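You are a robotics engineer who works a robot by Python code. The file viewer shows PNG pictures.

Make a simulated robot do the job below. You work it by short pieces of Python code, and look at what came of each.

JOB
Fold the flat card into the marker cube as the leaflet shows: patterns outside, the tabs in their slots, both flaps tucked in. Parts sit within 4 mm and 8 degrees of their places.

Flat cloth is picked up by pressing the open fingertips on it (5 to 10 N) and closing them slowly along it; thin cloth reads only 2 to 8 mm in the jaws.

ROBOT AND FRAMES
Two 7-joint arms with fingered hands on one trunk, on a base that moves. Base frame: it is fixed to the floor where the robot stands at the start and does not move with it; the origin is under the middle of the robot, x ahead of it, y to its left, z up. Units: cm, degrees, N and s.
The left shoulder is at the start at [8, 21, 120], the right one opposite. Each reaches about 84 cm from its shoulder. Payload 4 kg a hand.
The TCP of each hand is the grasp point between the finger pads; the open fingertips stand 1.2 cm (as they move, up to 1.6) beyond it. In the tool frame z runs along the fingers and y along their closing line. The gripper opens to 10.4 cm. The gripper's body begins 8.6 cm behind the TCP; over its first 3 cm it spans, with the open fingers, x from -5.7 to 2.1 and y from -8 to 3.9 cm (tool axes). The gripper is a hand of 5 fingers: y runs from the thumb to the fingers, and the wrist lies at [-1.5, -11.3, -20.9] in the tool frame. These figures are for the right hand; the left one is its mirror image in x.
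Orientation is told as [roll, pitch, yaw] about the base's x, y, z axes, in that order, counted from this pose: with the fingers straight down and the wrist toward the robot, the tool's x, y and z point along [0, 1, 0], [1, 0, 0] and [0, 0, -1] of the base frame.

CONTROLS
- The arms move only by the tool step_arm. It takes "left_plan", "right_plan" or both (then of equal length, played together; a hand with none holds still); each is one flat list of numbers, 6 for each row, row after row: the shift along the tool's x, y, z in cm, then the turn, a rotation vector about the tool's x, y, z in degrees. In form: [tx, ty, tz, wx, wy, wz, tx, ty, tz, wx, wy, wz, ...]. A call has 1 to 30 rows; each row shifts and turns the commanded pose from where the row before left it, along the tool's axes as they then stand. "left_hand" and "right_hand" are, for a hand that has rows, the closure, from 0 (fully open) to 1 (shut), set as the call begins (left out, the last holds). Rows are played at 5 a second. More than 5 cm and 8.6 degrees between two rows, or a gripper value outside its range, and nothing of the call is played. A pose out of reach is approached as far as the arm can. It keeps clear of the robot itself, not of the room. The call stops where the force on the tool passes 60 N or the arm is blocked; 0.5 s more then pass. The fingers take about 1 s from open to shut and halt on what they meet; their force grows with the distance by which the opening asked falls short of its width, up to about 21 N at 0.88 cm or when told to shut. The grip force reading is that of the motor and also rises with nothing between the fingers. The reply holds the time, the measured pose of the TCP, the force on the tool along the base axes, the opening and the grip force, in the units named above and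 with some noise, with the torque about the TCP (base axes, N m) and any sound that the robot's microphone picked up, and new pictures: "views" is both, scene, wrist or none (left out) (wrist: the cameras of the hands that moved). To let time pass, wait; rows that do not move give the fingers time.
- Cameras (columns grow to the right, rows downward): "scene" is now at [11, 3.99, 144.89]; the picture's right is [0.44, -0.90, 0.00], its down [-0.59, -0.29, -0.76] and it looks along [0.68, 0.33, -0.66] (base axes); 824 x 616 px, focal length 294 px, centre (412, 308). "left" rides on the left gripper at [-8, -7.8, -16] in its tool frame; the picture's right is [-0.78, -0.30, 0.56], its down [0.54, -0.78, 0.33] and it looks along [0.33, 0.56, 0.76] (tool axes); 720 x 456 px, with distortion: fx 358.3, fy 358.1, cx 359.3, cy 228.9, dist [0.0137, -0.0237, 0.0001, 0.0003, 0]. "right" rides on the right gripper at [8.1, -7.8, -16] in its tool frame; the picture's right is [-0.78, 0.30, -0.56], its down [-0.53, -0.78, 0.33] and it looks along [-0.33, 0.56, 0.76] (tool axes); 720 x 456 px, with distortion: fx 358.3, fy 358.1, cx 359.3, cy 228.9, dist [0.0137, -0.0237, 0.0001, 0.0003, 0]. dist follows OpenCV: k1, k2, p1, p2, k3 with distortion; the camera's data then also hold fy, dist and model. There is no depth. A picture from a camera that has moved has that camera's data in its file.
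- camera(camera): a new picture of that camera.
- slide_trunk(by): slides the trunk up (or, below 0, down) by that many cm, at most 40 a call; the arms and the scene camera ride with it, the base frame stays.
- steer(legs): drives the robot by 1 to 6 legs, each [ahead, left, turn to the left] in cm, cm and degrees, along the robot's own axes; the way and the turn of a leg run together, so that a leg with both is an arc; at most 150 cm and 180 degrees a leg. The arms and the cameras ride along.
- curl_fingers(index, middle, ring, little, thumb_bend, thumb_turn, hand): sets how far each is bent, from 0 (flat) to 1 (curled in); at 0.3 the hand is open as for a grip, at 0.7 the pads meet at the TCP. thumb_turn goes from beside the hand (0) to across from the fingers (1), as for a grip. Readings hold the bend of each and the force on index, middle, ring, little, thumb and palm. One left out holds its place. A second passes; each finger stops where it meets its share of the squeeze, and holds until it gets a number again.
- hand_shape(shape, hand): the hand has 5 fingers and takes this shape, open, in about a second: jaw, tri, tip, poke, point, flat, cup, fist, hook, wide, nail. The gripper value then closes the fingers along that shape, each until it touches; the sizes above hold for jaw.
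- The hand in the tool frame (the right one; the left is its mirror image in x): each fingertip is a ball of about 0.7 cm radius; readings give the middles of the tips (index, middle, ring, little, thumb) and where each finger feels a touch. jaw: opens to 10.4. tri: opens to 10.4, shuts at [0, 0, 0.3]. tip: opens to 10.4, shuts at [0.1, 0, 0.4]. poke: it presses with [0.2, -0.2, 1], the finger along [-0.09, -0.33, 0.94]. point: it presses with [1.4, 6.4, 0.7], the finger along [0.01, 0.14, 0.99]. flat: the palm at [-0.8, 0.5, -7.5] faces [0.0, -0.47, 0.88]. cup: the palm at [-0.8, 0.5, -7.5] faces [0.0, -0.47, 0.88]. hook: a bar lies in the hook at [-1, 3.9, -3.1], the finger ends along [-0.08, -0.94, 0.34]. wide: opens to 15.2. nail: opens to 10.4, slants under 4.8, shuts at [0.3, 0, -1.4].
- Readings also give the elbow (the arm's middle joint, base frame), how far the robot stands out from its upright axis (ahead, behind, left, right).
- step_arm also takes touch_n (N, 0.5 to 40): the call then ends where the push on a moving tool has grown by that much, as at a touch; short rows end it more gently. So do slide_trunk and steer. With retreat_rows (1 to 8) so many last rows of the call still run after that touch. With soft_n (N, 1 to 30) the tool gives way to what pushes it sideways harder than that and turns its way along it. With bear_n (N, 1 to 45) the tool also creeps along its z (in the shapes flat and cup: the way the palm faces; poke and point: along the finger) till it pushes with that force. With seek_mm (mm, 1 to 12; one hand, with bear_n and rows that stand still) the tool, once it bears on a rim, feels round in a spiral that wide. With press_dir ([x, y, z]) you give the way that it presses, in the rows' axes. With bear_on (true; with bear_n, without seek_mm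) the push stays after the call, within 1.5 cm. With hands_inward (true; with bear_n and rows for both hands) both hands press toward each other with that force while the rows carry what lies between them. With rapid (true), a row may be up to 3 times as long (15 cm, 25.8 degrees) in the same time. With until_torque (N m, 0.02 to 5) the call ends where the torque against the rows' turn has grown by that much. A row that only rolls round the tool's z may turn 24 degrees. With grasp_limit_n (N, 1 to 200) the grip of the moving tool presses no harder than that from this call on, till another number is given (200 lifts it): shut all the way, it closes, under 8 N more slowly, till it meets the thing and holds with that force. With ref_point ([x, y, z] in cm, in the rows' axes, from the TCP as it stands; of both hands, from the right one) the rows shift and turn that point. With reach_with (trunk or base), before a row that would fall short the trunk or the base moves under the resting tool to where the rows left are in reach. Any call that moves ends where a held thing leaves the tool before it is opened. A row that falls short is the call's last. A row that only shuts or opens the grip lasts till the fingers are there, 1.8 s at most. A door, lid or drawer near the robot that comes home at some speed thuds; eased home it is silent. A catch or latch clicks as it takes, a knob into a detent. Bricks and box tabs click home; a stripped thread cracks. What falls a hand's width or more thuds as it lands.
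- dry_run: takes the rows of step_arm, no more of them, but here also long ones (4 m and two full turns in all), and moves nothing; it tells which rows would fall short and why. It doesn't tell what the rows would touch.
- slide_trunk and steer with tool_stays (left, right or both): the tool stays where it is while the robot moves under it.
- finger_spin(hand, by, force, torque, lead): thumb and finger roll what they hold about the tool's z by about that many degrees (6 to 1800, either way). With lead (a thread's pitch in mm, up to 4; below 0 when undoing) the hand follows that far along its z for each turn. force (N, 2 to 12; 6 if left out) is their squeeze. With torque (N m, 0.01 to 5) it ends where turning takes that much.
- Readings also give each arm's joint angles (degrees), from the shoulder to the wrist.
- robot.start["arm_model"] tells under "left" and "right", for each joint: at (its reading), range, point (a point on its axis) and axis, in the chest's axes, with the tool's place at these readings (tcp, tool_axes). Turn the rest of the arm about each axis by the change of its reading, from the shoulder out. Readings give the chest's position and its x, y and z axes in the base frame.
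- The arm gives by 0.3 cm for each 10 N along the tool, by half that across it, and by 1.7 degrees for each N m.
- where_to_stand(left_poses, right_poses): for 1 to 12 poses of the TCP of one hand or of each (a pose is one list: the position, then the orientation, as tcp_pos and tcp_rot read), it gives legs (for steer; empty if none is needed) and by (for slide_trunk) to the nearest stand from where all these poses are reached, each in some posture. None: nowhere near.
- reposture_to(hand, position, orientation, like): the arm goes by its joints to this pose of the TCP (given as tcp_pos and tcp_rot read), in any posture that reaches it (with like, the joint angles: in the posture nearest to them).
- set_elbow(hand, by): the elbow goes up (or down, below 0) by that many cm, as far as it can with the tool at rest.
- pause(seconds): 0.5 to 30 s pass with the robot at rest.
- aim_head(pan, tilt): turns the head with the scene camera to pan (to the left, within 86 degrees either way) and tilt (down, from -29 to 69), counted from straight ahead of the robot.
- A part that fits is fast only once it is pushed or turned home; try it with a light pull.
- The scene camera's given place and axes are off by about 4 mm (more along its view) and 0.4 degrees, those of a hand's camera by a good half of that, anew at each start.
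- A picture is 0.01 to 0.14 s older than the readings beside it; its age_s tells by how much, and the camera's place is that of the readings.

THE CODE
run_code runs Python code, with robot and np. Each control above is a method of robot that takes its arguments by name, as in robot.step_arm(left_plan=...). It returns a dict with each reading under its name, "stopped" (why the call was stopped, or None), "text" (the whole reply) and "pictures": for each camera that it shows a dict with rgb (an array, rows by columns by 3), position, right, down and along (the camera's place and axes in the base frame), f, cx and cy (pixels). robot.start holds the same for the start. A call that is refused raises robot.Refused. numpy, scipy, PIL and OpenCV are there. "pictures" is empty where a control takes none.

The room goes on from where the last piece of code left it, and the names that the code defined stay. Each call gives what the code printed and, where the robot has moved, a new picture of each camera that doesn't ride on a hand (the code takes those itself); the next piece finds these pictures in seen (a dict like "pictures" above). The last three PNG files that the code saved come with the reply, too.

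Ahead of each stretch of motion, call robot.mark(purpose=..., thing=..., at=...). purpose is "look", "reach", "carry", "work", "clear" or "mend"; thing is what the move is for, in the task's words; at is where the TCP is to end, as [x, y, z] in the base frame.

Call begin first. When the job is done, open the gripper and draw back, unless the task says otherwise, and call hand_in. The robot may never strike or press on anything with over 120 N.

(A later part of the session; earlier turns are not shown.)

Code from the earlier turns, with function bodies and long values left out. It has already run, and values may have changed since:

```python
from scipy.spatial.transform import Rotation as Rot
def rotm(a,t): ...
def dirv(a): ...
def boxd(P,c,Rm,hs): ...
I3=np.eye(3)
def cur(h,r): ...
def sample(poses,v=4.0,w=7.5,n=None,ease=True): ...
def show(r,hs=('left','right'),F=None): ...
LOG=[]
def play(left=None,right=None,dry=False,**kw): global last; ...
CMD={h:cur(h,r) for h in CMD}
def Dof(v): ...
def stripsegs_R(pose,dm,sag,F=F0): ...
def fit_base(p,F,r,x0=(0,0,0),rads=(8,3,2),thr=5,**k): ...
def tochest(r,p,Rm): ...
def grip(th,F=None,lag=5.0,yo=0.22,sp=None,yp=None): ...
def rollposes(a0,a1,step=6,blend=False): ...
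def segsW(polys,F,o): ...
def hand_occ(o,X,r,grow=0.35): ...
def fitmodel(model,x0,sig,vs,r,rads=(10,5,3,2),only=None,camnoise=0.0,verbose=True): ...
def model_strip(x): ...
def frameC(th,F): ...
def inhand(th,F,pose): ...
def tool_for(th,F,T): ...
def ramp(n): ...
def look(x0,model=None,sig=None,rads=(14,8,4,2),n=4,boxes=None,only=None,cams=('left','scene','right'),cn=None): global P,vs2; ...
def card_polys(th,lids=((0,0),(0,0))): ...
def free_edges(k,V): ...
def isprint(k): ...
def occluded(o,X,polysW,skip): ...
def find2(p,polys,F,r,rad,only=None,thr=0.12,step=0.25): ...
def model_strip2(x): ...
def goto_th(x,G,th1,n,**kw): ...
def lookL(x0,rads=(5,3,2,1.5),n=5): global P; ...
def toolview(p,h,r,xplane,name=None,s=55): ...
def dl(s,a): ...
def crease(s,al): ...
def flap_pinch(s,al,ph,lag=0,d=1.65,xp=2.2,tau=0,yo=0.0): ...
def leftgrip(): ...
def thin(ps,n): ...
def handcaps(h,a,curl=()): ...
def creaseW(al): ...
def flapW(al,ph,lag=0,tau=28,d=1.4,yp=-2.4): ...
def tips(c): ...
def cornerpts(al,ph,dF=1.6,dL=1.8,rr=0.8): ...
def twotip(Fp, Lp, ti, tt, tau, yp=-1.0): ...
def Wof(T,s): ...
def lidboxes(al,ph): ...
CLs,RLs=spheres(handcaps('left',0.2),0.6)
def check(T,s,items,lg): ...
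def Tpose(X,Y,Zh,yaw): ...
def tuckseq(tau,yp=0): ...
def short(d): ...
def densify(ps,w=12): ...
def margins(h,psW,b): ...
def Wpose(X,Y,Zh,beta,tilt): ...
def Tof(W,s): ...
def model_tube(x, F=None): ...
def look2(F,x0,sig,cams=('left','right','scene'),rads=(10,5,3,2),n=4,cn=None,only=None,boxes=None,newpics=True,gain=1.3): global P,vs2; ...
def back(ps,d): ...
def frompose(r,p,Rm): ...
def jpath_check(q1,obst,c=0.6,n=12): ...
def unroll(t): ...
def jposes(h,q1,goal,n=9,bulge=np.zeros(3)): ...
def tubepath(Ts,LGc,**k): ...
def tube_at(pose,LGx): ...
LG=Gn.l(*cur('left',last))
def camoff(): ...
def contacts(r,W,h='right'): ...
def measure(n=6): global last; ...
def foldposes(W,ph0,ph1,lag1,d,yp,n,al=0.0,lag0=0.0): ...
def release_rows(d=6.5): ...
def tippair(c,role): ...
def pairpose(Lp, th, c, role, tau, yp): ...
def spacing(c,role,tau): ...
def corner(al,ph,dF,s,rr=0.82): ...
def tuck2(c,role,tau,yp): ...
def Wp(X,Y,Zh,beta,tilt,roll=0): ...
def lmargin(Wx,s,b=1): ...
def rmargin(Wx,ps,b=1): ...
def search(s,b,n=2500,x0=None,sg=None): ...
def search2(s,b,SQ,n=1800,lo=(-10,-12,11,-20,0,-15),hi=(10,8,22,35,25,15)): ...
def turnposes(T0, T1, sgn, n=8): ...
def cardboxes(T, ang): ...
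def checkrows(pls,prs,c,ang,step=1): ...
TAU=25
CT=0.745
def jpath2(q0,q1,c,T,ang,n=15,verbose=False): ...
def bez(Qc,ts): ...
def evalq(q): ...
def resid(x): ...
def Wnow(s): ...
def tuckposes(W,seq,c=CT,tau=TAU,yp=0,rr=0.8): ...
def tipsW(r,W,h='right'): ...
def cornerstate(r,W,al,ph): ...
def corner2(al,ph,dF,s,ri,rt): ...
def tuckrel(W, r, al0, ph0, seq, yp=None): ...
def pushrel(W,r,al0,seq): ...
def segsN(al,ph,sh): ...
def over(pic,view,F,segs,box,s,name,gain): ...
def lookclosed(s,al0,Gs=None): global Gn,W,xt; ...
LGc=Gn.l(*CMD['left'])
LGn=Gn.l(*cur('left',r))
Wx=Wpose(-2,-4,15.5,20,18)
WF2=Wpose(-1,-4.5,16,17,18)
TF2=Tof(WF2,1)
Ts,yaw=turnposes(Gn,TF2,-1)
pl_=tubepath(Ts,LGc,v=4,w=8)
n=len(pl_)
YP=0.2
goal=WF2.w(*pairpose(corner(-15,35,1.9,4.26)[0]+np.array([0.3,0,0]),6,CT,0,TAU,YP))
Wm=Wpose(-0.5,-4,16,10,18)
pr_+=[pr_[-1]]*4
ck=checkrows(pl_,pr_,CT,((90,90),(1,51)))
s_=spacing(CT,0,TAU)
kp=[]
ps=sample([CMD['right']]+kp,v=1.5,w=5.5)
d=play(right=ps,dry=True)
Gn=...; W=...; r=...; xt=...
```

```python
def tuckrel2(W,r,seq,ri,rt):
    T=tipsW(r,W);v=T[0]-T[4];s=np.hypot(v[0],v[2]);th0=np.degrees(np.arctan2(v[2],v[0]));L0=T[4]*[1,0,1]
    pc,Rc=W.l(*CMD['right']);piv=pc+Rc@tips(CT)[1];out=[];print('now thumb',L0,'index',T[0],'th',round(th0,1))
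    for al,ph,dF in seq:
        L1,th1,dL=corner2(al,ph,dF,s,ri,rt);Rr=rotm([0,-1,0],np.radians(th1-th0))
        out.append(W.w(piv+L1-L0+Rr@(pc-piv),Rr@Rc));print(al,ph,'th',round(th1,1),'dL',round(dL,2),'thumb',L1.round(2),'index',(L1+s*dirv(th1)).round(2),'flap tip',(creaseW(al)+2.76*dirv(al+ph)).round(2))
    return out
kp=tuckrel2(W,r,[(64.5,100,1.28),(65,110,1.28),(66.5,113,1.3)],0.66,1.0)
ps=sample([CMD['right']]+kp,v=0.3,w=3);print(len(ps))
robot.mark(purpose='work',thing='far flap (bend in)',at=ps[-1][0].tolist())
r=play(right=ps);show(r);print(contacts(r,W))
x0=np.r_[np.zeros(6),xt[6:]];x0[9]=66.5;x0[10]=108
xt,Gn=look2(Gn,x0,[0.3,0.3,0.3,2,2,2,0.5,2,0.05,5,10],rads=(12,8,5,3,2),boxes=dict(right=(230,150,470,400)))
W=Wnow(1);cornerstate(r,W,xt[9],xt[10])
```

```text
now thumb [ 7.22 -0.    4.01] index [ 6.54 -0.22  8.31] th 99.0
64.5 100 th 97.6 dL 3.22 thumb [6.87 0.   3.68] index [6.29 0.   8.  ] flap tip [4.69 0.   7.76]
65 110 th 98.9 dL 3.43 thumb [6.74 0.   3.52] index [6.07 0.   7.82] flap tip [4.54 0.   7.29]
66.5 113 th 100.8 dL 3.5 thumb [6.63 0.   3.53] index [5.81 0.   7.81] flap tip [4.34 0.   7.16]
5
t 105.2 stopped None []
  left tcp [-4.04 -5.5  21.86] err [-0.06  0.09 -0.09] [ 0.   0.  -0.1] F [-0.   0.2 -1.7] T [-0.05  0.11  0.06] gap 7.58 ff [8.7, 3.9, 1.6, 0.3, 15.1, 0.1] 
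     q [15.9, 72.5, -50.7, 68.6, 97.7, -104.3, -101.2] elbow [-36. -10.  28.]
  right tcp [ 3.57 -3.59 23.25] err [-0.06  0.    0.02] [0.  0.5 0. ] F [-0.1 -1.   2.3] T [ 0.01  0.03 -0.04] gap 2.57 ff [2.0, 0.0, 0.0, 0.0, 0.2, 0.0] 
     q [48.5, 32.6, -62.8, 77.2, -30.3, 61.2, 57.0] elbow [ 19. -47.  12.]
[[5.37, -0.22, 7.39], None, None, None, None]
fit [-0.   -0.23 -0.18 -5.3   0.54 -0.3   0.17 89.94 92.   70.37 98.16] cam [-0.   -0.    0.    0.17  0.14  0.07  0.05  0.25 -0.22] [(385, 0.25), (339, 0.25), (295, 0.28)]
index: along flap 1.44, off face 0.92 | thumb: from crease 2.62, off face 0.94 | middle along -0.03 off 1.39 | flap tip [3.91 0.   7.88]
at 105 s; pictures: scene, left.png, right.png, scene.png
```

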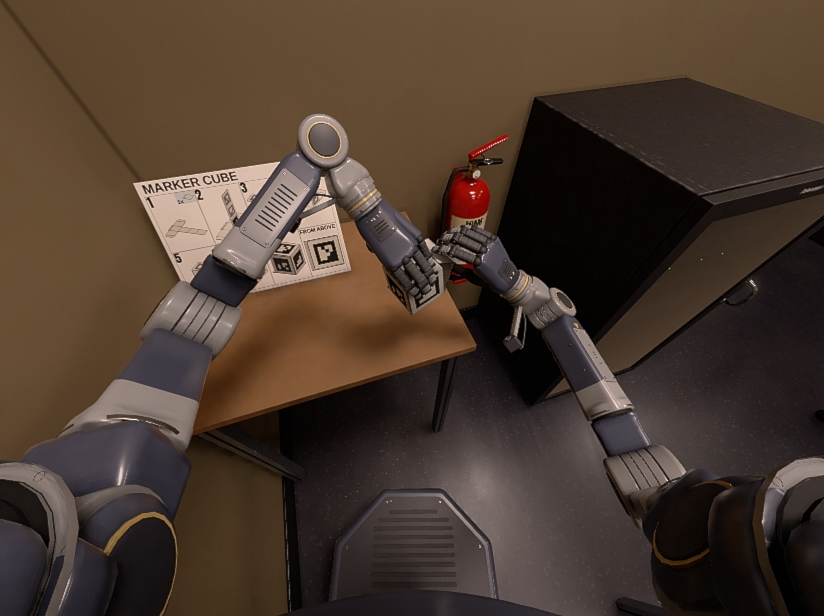

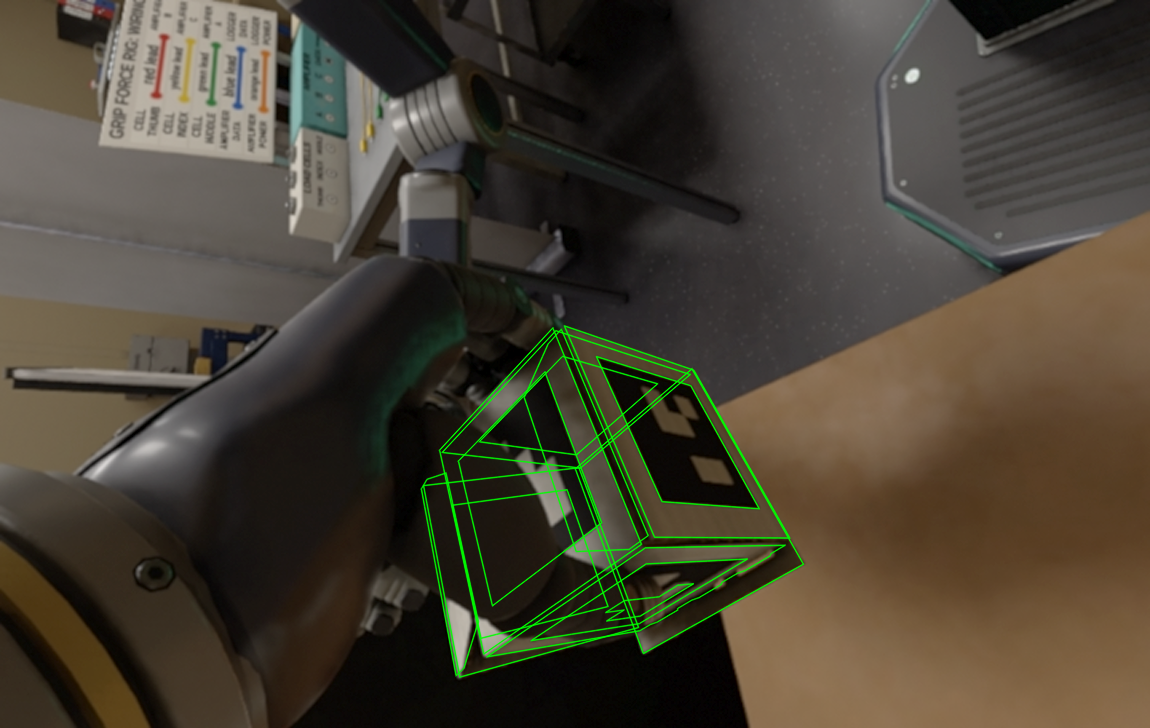

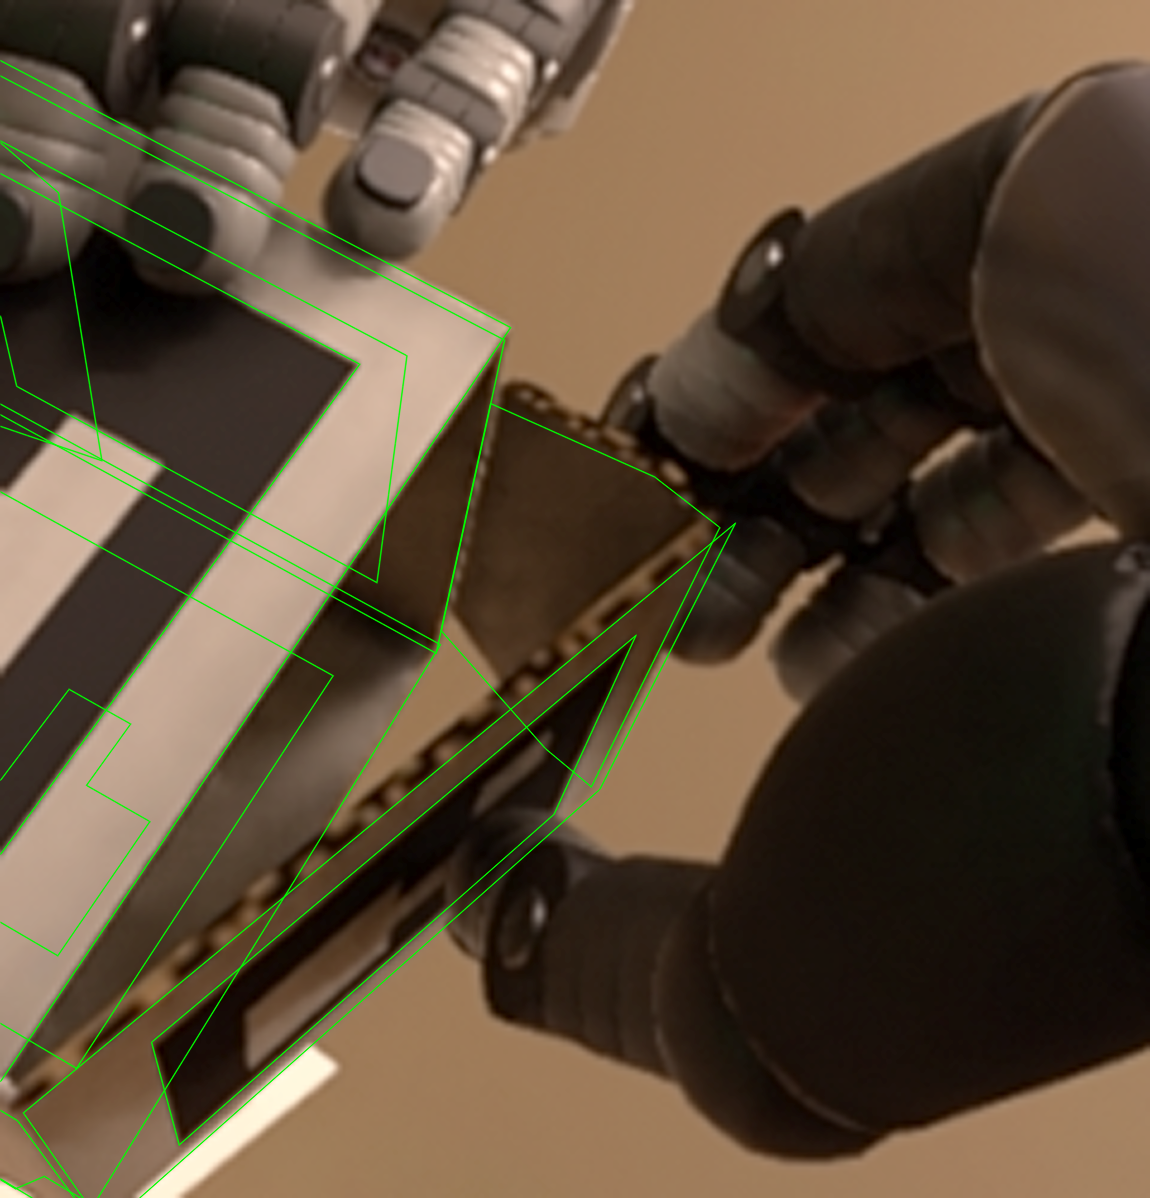

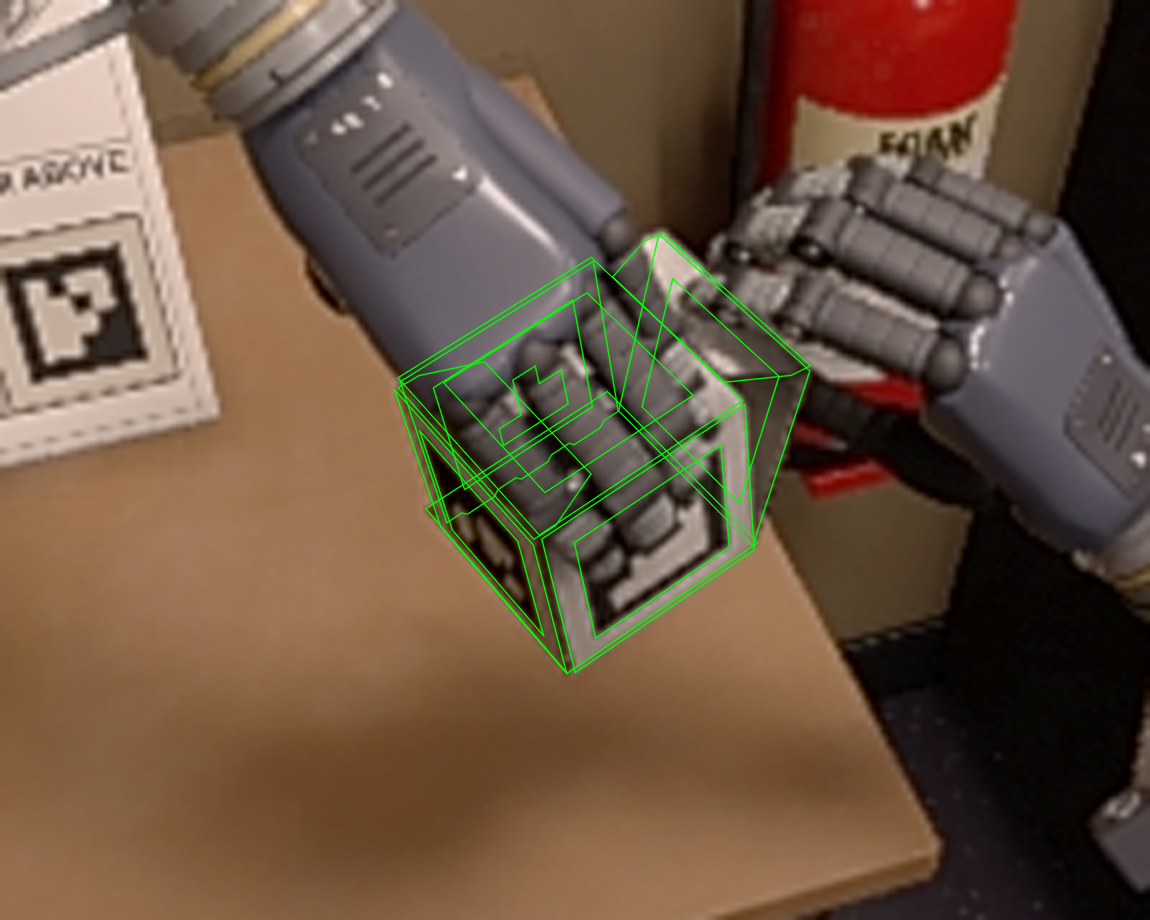

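```python
x0=np.r_[np.zeros(6),xt[6:]];x0[9]=70.5;x0[10]=92
xt,Gn=look2(Gn,x0,[0.3,0.3,0.3,2,2,2,0.5,2,0.05,5,6],rads=(2.5,2,1.5),boxes=dict(right=(290,190,410,330)),n=10,gain=1.8)
W=Wnow(1);cornerstate(r,W,xt[9],xt[10])
print(contacts(r,Gn,'left'));print(tipsW(r,Wof(Gn,1),'left'),r['left_bend'])
LGn=Gn.l(*cur('left',r));print(LGn[0].round(2),np.degrees(Rot.from_matrix(LGn[1]@LG[1].T).as_rotvec()).round(1))
print((boxd(CLs@LGn[1].T+LGn[0],np.array([0,0,4.]),I3,np.array([4.1,4.1,4.1]))-RLs)[CLs[:,2]<-3].min())
```

```text
fit [-0.    0.   -0.01  0.02 -0.02  0.03  0.15 89.92 92.   70.25 93.44] cam [-0.   -0.    0.    0.17  0.12  0.06  0.04  0.25 -0.2 ] [(381, 0.24), (344, 0.19), (294, 0.26)]
index: along flap 1.51, off face 0.79 | thumb: from crease 2.62, off face 0.94 | middle along 0.09 off 1.39 | flap tip [3.98 0.   8.1 ]
[[4.2, -2.17, 6.0], [4.25, -0.56, 6.32], [4.14, 0.91, 7.06], [3.98, 2.17, 8.03], [-3.97, -1.33, 6.24]]
[[-2.22 -4.7   5.97]
 [-0.55 -4.74  6.34]
 [ 0.89 -4.83  7.12]
 [ 2.14 -4.2   8.6 ]
 [-1.34  4.41  6.23]] [0.4, 0.4, 0.41, 0.46, 0.42, 0.99]
[ 0.13 -1.54  6.49] [11.6  0.1  0.1]
0.42806757221887215
at 105 s; pictures: left.png, right.png, scene.png
```

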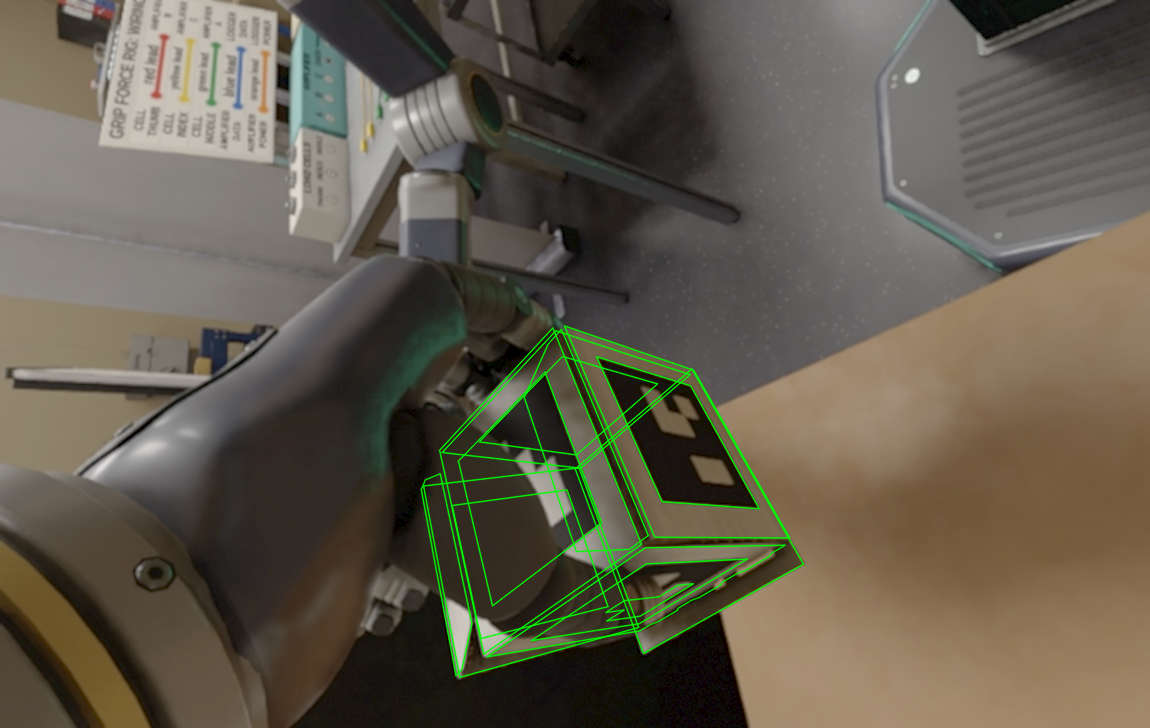

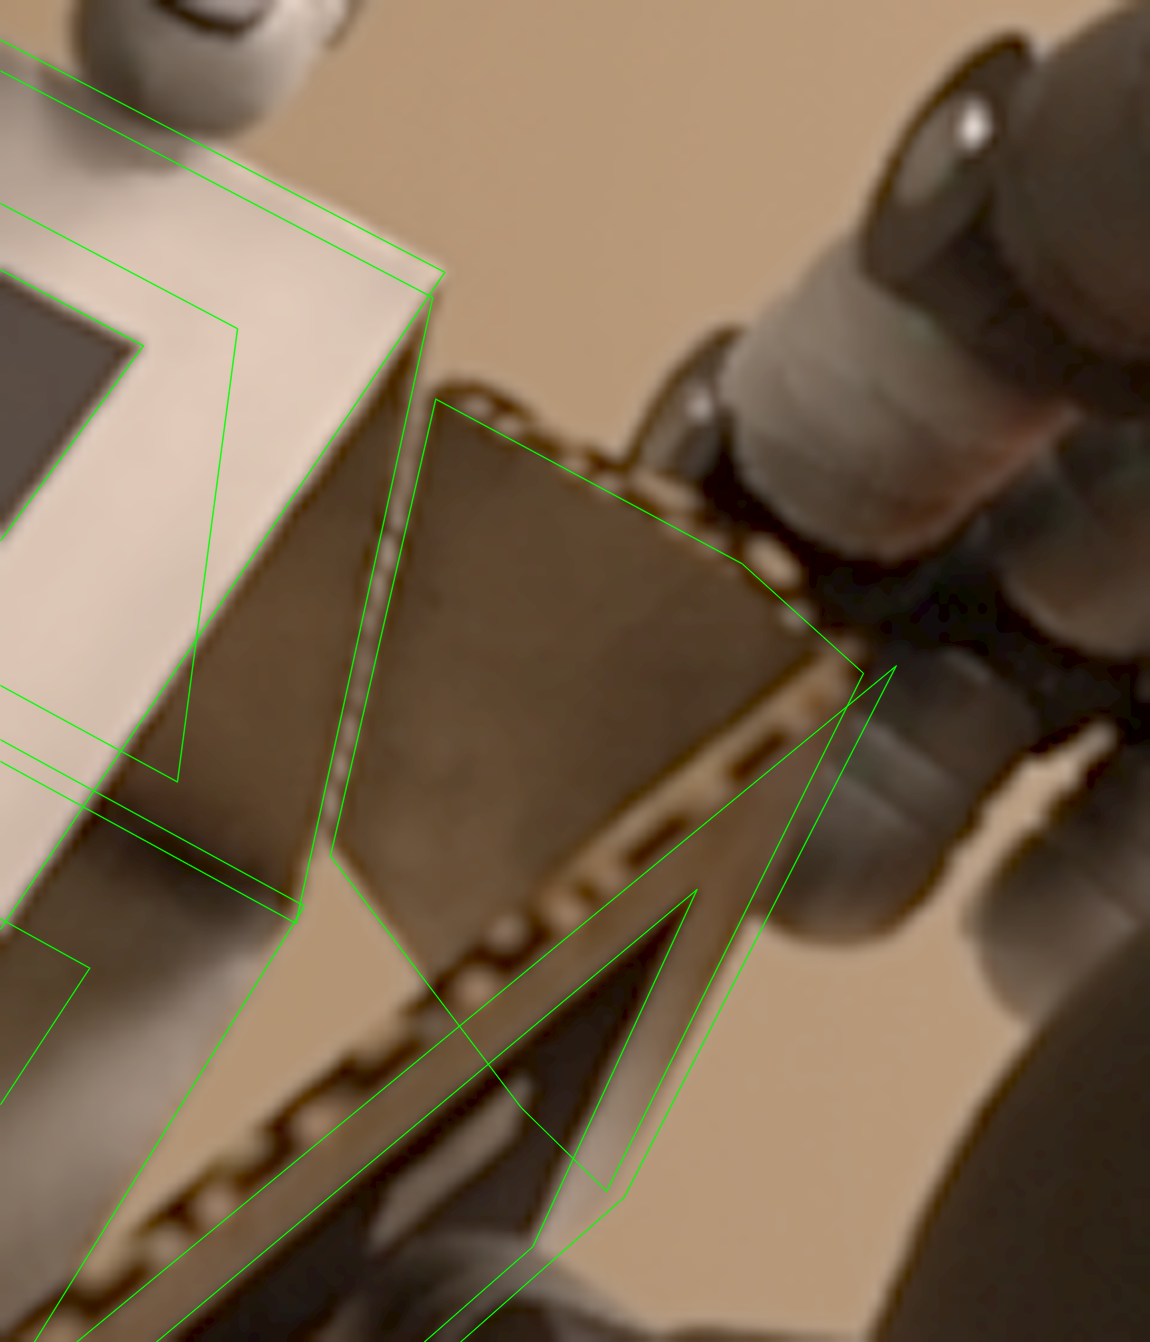

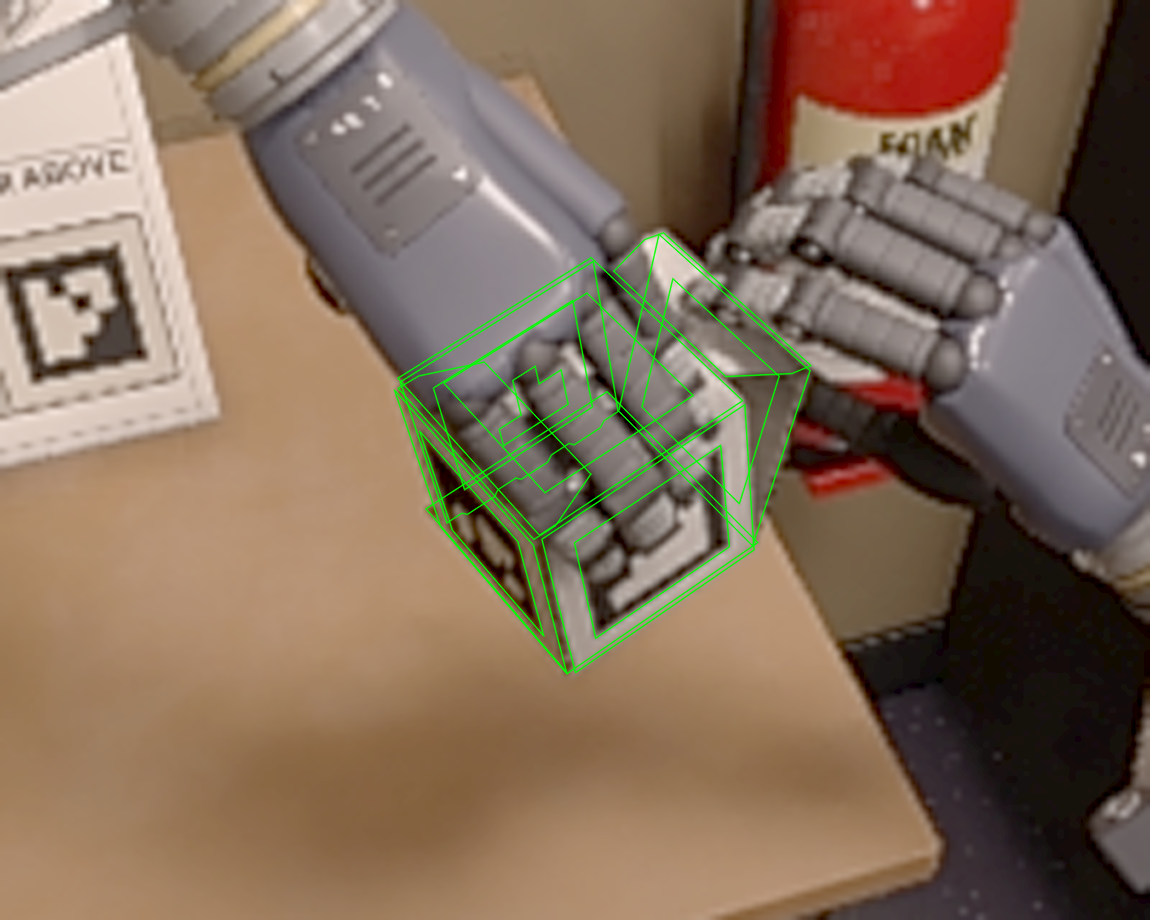

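```python
print([(q['right_finger_gap'],q['right_fingertips'][0],q['right_fingertips'][4]) for q in (LOG[18],LOG[23],LOG[24],LOG[-1])])
def abouthinge(W,pose,dal):
    p,Rm=W.l(*pose);Rr=rotm([0,-1,0],np.radians(dal));h=np.array([4.,0,0]);return W.w(h+Rr@(p-h),Rr@Rm)
ps=[abouthinge(W,CMD['right'],a) for a in (-2.2,-4.4)]
robot.mark(purpose='mend',thing='far flap (edge too high for the opening)',at=ps[-1][0].tolist())
r=play(right=ps);show(r,('right',))
robot.mark(purpose='work',thing='far flap (pinch it in)',at=ps[-1][0].tolist())
r=play(right=[CMD['right']]*2,right_hand=0.80);show(r);print(contacts(r,W),r['right_fingertips'])
x0=np.r_[np.zeros(6),xt[6:]];x0[9]=67.5;x0[10]=106
xt,Gn=look2(Gn,x0,[0.3,0.3,0.3,2,2,2,0.5,2,0.05,5,10],rads=(12,8,5,3,2),boxes=dict(right=(230,150,470,400)),gain=1.6)
W=Wnow(1);cornerstate(r,W,xt[9],xt[10])
```

```text
[(1.87, [0.69, 1.62, 0.41], [0.0, -1.73, 0.32]), (1.97, [0.6, 1.6, 0.38], [-0.02, -1.72, 0.25]), (2.68, [0.55, 2.01, 0.38], [-0.01, -2.1, 0.27]), (2.57, [0.6, 2.03, 0.41], [0.01, -2.09, 0.28])]
t 106.1 stopped None []
  right tcp [ 4.24 -3.38 22.96] err [ 0.1   0.06 -0.15] [0.1 0.4 0.2] F [1.3 0.7 2.3] T [-0.01  0.01  0.02] gap 2.57 ff [2.0, 0.0, 0.0, 0.1, 0.1, 0.0] 
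     q [47.8, 31.7, -61.8, 75.5, -27.8, 61.9, 57.7] elbow [ 18. -47.  12.]
t 107.2 stopped None []
  left tcp [-4.06 -5.49 21.91] err [-0.08  0.09 -0.04] [ 0.1 -0.2 -0.1] F [-0.4  0.8 -0.4] T [-0.06  0.08  0.01] gap 7.62 ff [8.6, 3.9, 1.5, 0.1, 15.1, 0.0] 
     q [16.0, 72.5, -50.6, 68.7, 97.7, -104.3, -101.3] elbow [-36. -10.  28.]
  right tcp [ 4.24 -3.37 22.93] err [ 0.1   0.07 -0.18] [0.1 0.2 0. ] F [0.4 0.2 0.8] T [ 0.01 -0.01  0.01] gap 1.9 ff [2.0, 0.0, 0.1, 0.0, 2.2, 0.0] 
     q [47.8, 31.8, -61.9, 75.5, -27.9, 61.9, 57.7] elbow [ 18. -47.  12.]
[[6.21, 0.01, 7.46], None, None, None, [6.61, 0.02, 5.2]] [[0.64, 1.79, 0.42], [-1.15, 1.6, 0.32], [-2.7, 1.26, 0.02], [-4.23, 1.53, -1.18], [-0.21, -1.28, 0.16]]
fit [-0.    0.05  0.04  0.68 -0.06  0.11  0.04 89.86 92.01 70.05 99.02] cam [-0.   -0.    0.    0.25  0.15 -0.13  0.09  0.24 -0.25] [(381, 0.19), (336, 0.38), (289, 0.31)]
index: along flap 0.56, off face 0.18 | thumb: from crease 2.34, off face 1.48 | middle along -1.10 off 0.43 | flap tip [3.94 0.   7.84]
at 108 s; pictures: scene, left.png, right.png, scene.png
```

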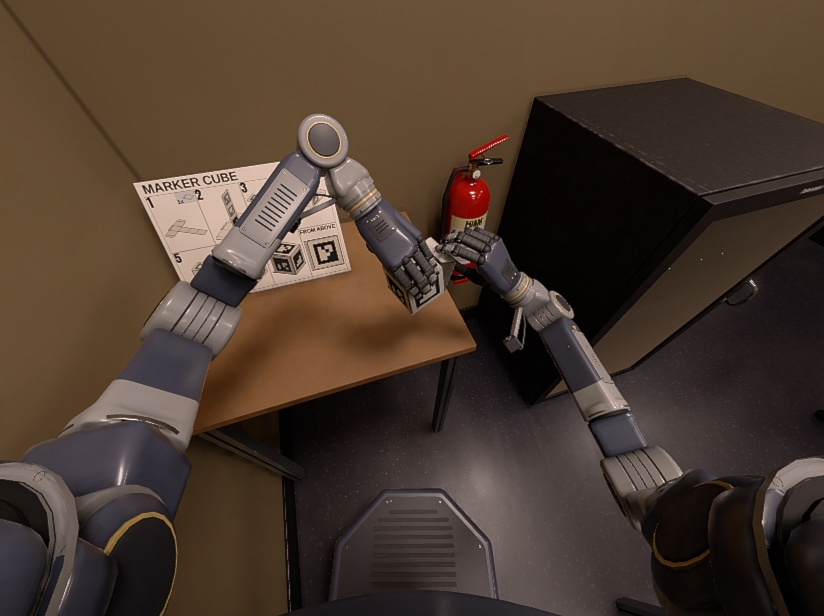

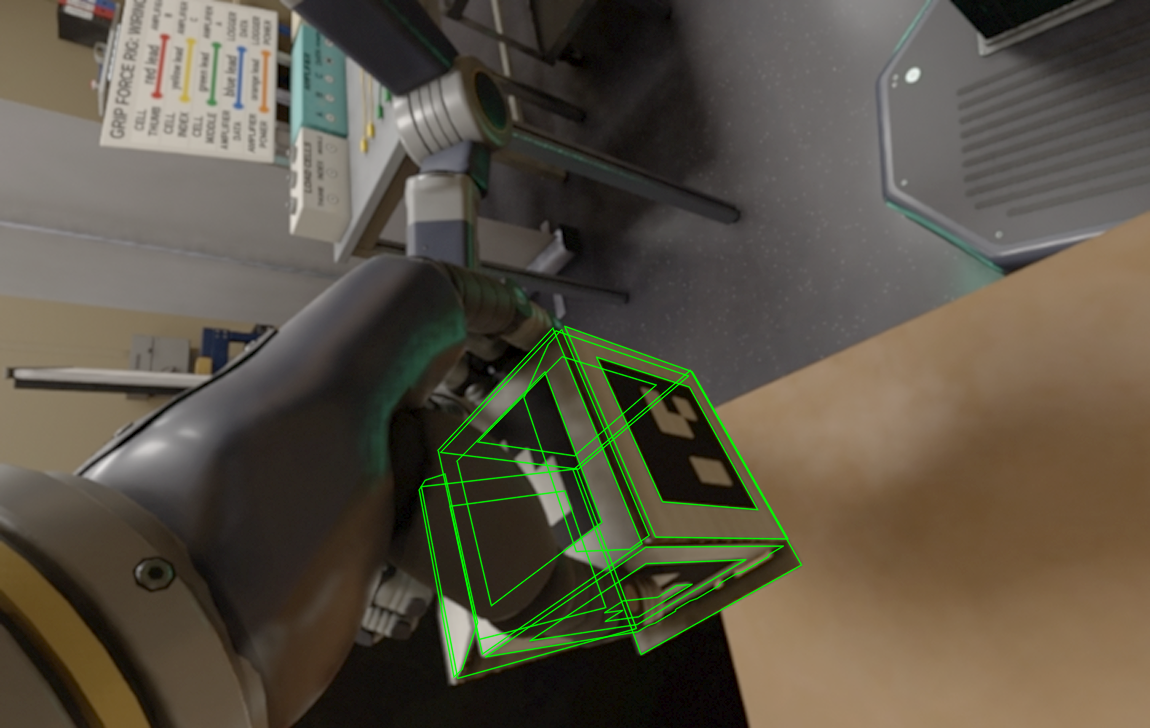

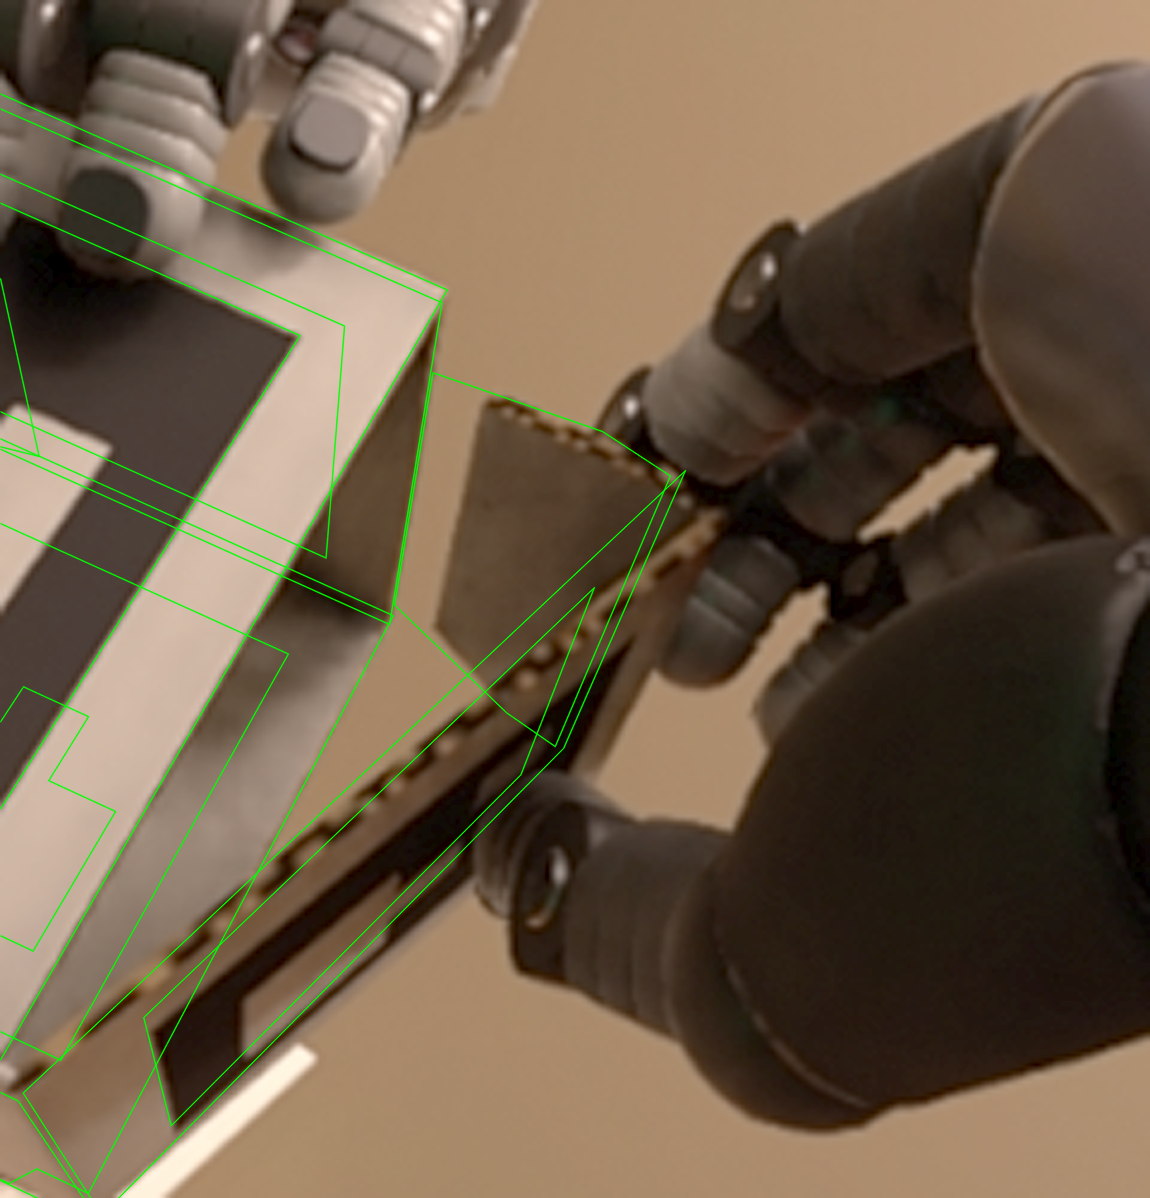

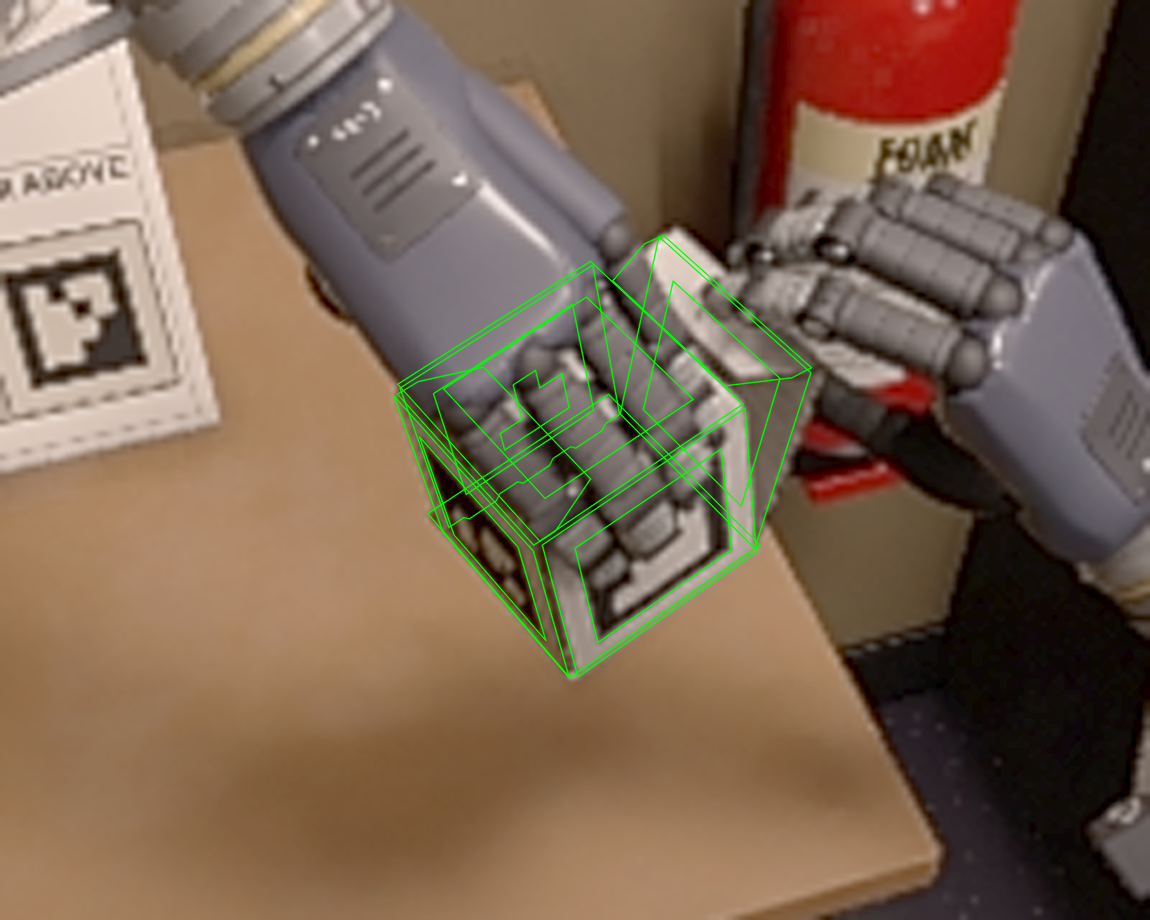

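```python
x0=np.r_[np.zeros(6),xt[6:]];x0[9]=64.5;x0[10]=103
xt,Gn=look2(Gn,x0,[0.3,0.3,0.3,2,2,2,0.5,2,0.05,5,10],rads=(5,3,2,1.5),boxes=dict(right=(230,150,470,400)),gain=1.6,n=8)
W=Wnow(1);print(cornerstate(r,W,xt[9],xt[10]));print(tipsW(r,Wof(Gn,1),'left'),r['left_bend'])
```

```text
fit [  0.01  -0.03  -0.    -0.09   0.01   0.09   0.12  89.92  92.01  64.87 102.77] cam [-0.   -0.    0.    0.24  0.17 -0.13  0.14  0.25 -0.32] [(380, 0.21), (355, 0.27), (298, 0.26)]
index: along flap 1.26, off face 0.30 | thumb: from crease 2.22, off face 0.98 | middle along -0.40 off 0.61 | flap tip [4.61 0.   7.63]
[[ 6.14 -0.04  7.61]
 [ 7.82  0.62  7.55]
 [ 9.37  0.99  7.32]
 [11.24  0.54  7.74]
 [ 7.25  0.06  4.62]]
[[-2.25 -4.68  6.01]
 [-0.58 -4.73  6.37]
 [ 0.86 -4.82  7.13]
 [ 2.15 -4.42  8.58]
 [-1.34  4.43  6.27]] [0.4, 0.4, 0.41, 0.45, 0.42, 0.99]
at 108 s; pictures: left.png, right.png, scene.png
```

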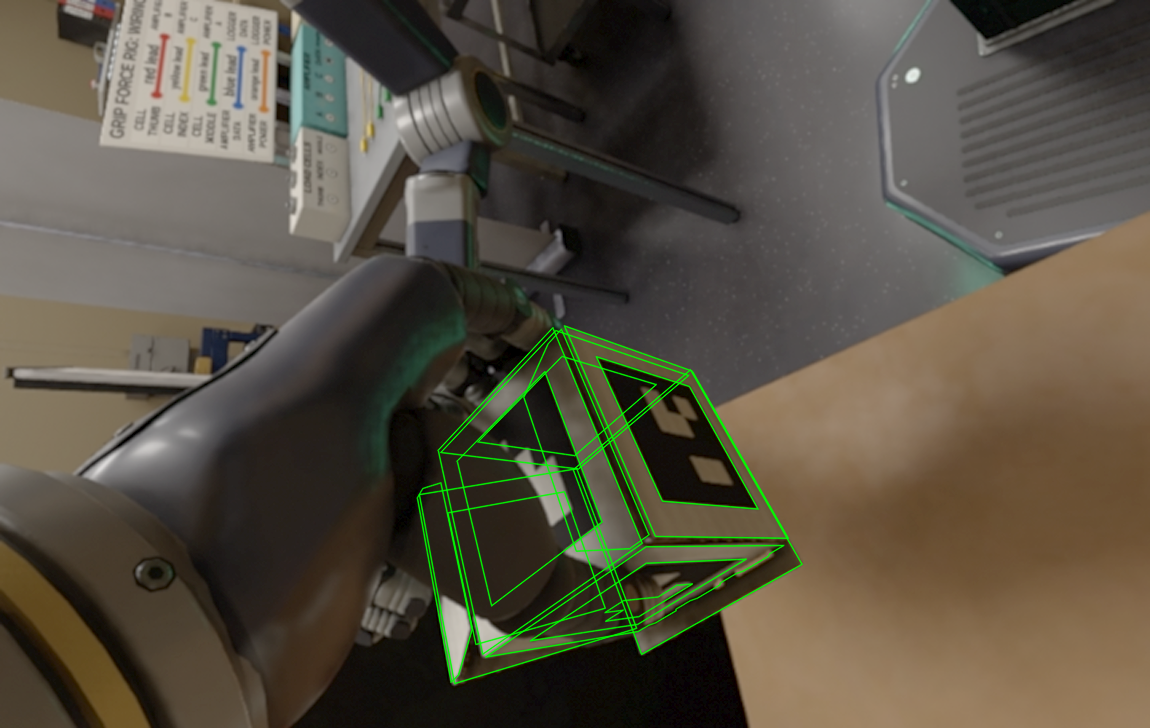

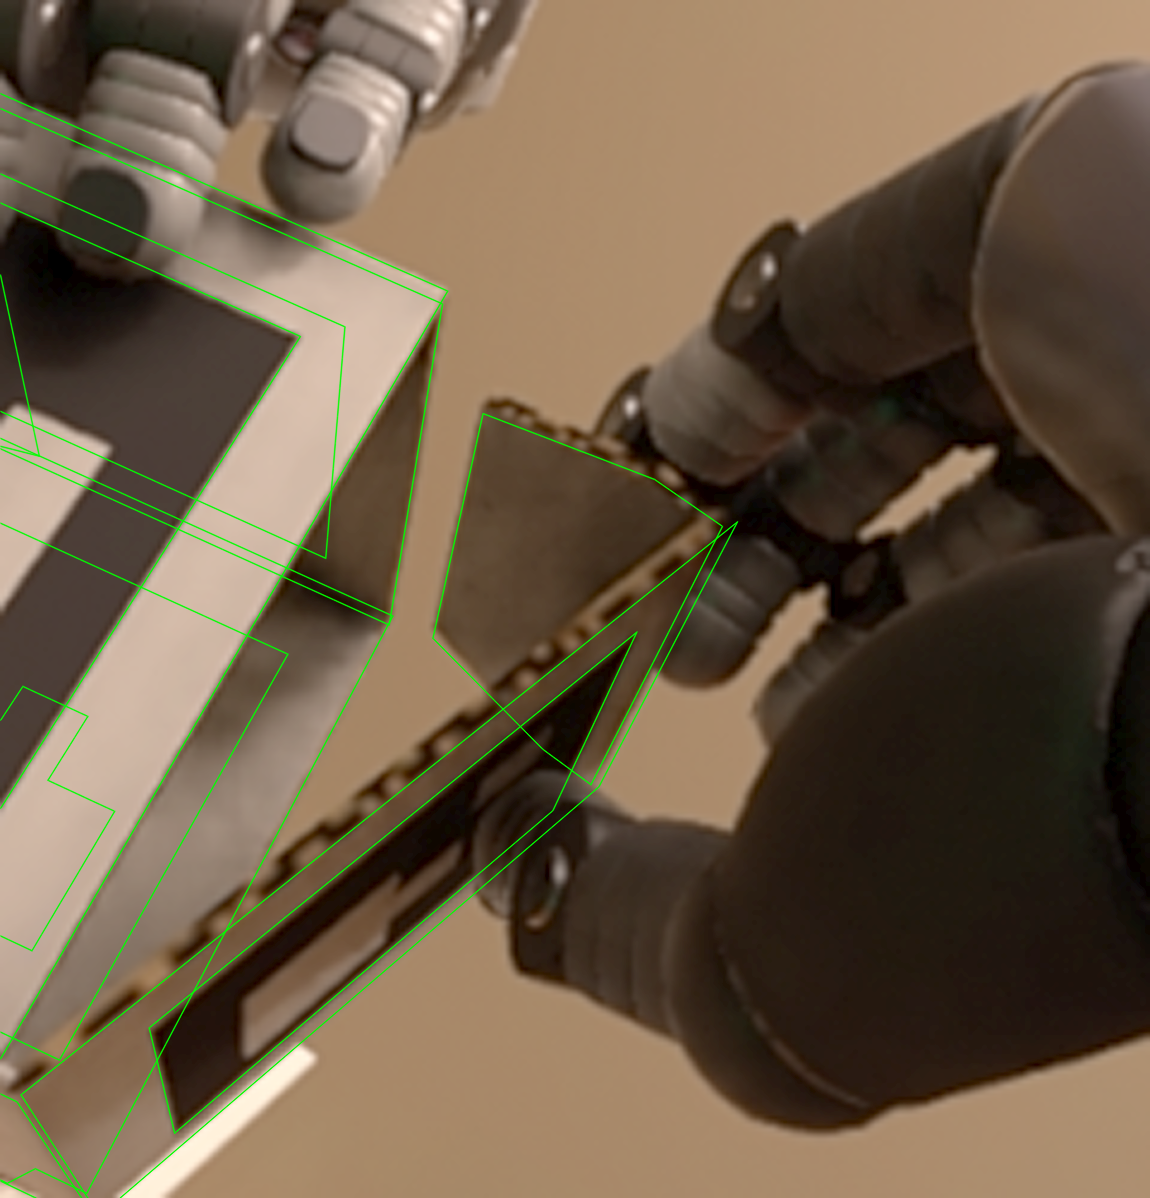

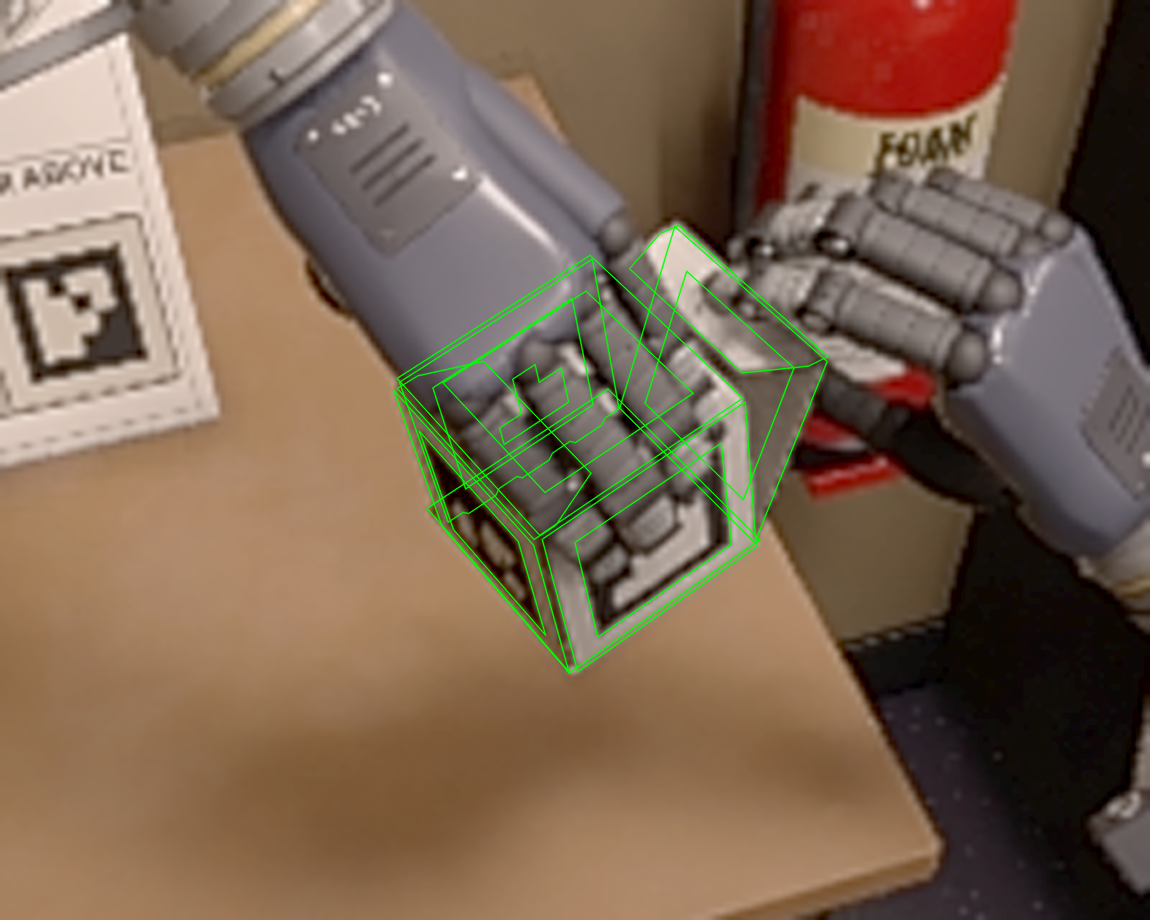

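```python
ps=[abouthinge(W,CMD['right'],a) for a in (0.2,1.0,2.6,4.4,6.2,8.0,9.4,10.2)]
robot.mark(purpose='work',thing='far flap (tuck under the top)',at=ps[-1][0].tolist())
r=play(right=ps,right_hand=0.835);show(r);print(contacts(r,W),r['right_fingertips'])
x0=np.r_[np.zeros(6),xt[6:]];x0[9]=75;x0[10]=107
xt,Gn=look2(Gn,x0,[0.3,0.3,0.3,2,2,2,0.5,2,0.05,5,10],rads=(7,5,3,2),boxes=dict(right=(230,150,470,400)),gain=1.8,n=8)
W=Wnow(1);print(cornerstate(r,W,xt[9],xt[10]))
```

```text
t 109.8 stopped None []
  left tcp [-4.04 -5.53 21.87] err [-0.06  0.05 -0.08] [ 0.  -0.1 -0.2] F [-0.1 -0.4 -1.6] T [-0.    0.09 -0.01] gap 7.6 ff [9.0, 4.1, 1.6, 0.1, 14.2, 0.1] 
     q [15.9, 72.5, -50.7, 68.6, 97.7, -104.3, -101.3] elbow [-36. -10.  28.]
  right tcp [ 3.18 -3.85 23.29] err [ 0.17 -0.07 -0.04] [-0.1  0.6  0.1] F [ 0.3 -0.2  1.1] T [ 0.01 -0.03 -0.03] gap 1.79 ff [2.4, 0.0, 0.0, 0.1, 2.4, 0.0] 
     q [49.5, 34.3, -63.9, 79.3, -33.6, 60.5, 56.3] elbow [ 20. -47.  13.]
[[4.7, -0.18, 7.39], None, None, None, [5.64, -0.11, 5.27]] [[0.62, 1.68, 0.44], [-1.08, 1.54, 0.28], [-2.77, 1.1, -0.03], [-4.16, 1.34, -1.24], [-0.07, -1.37, 0.21]]
fit [  0.06   0.03   0.02   0.25   0.16  -0.38   0.19  89.93  92.01  75.29 107.79] cam [-0.   -0.    0.    0.28  0.2   0.02  0.03  0.25 -0.16] [(370, 0.19), (297, 0.22), (289, 0.29)]
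index: along flap 1.12, off face 0.55 | thumb: from crease 2.16, off face 0.86 | middle along -0.49 off 0.70 | flap tip [3.22 0.   7.38]
[[ 4.83 -0.    8.01]
 [ 6.43  0.57  8.25]
 [ 8.15  1.01  8.22]
 [ 9.81  0.5   8.88]
 [ 6.26  0.06  5.22]]
at 110 s; pictures: scene, left.png, right.png, scene.png
```

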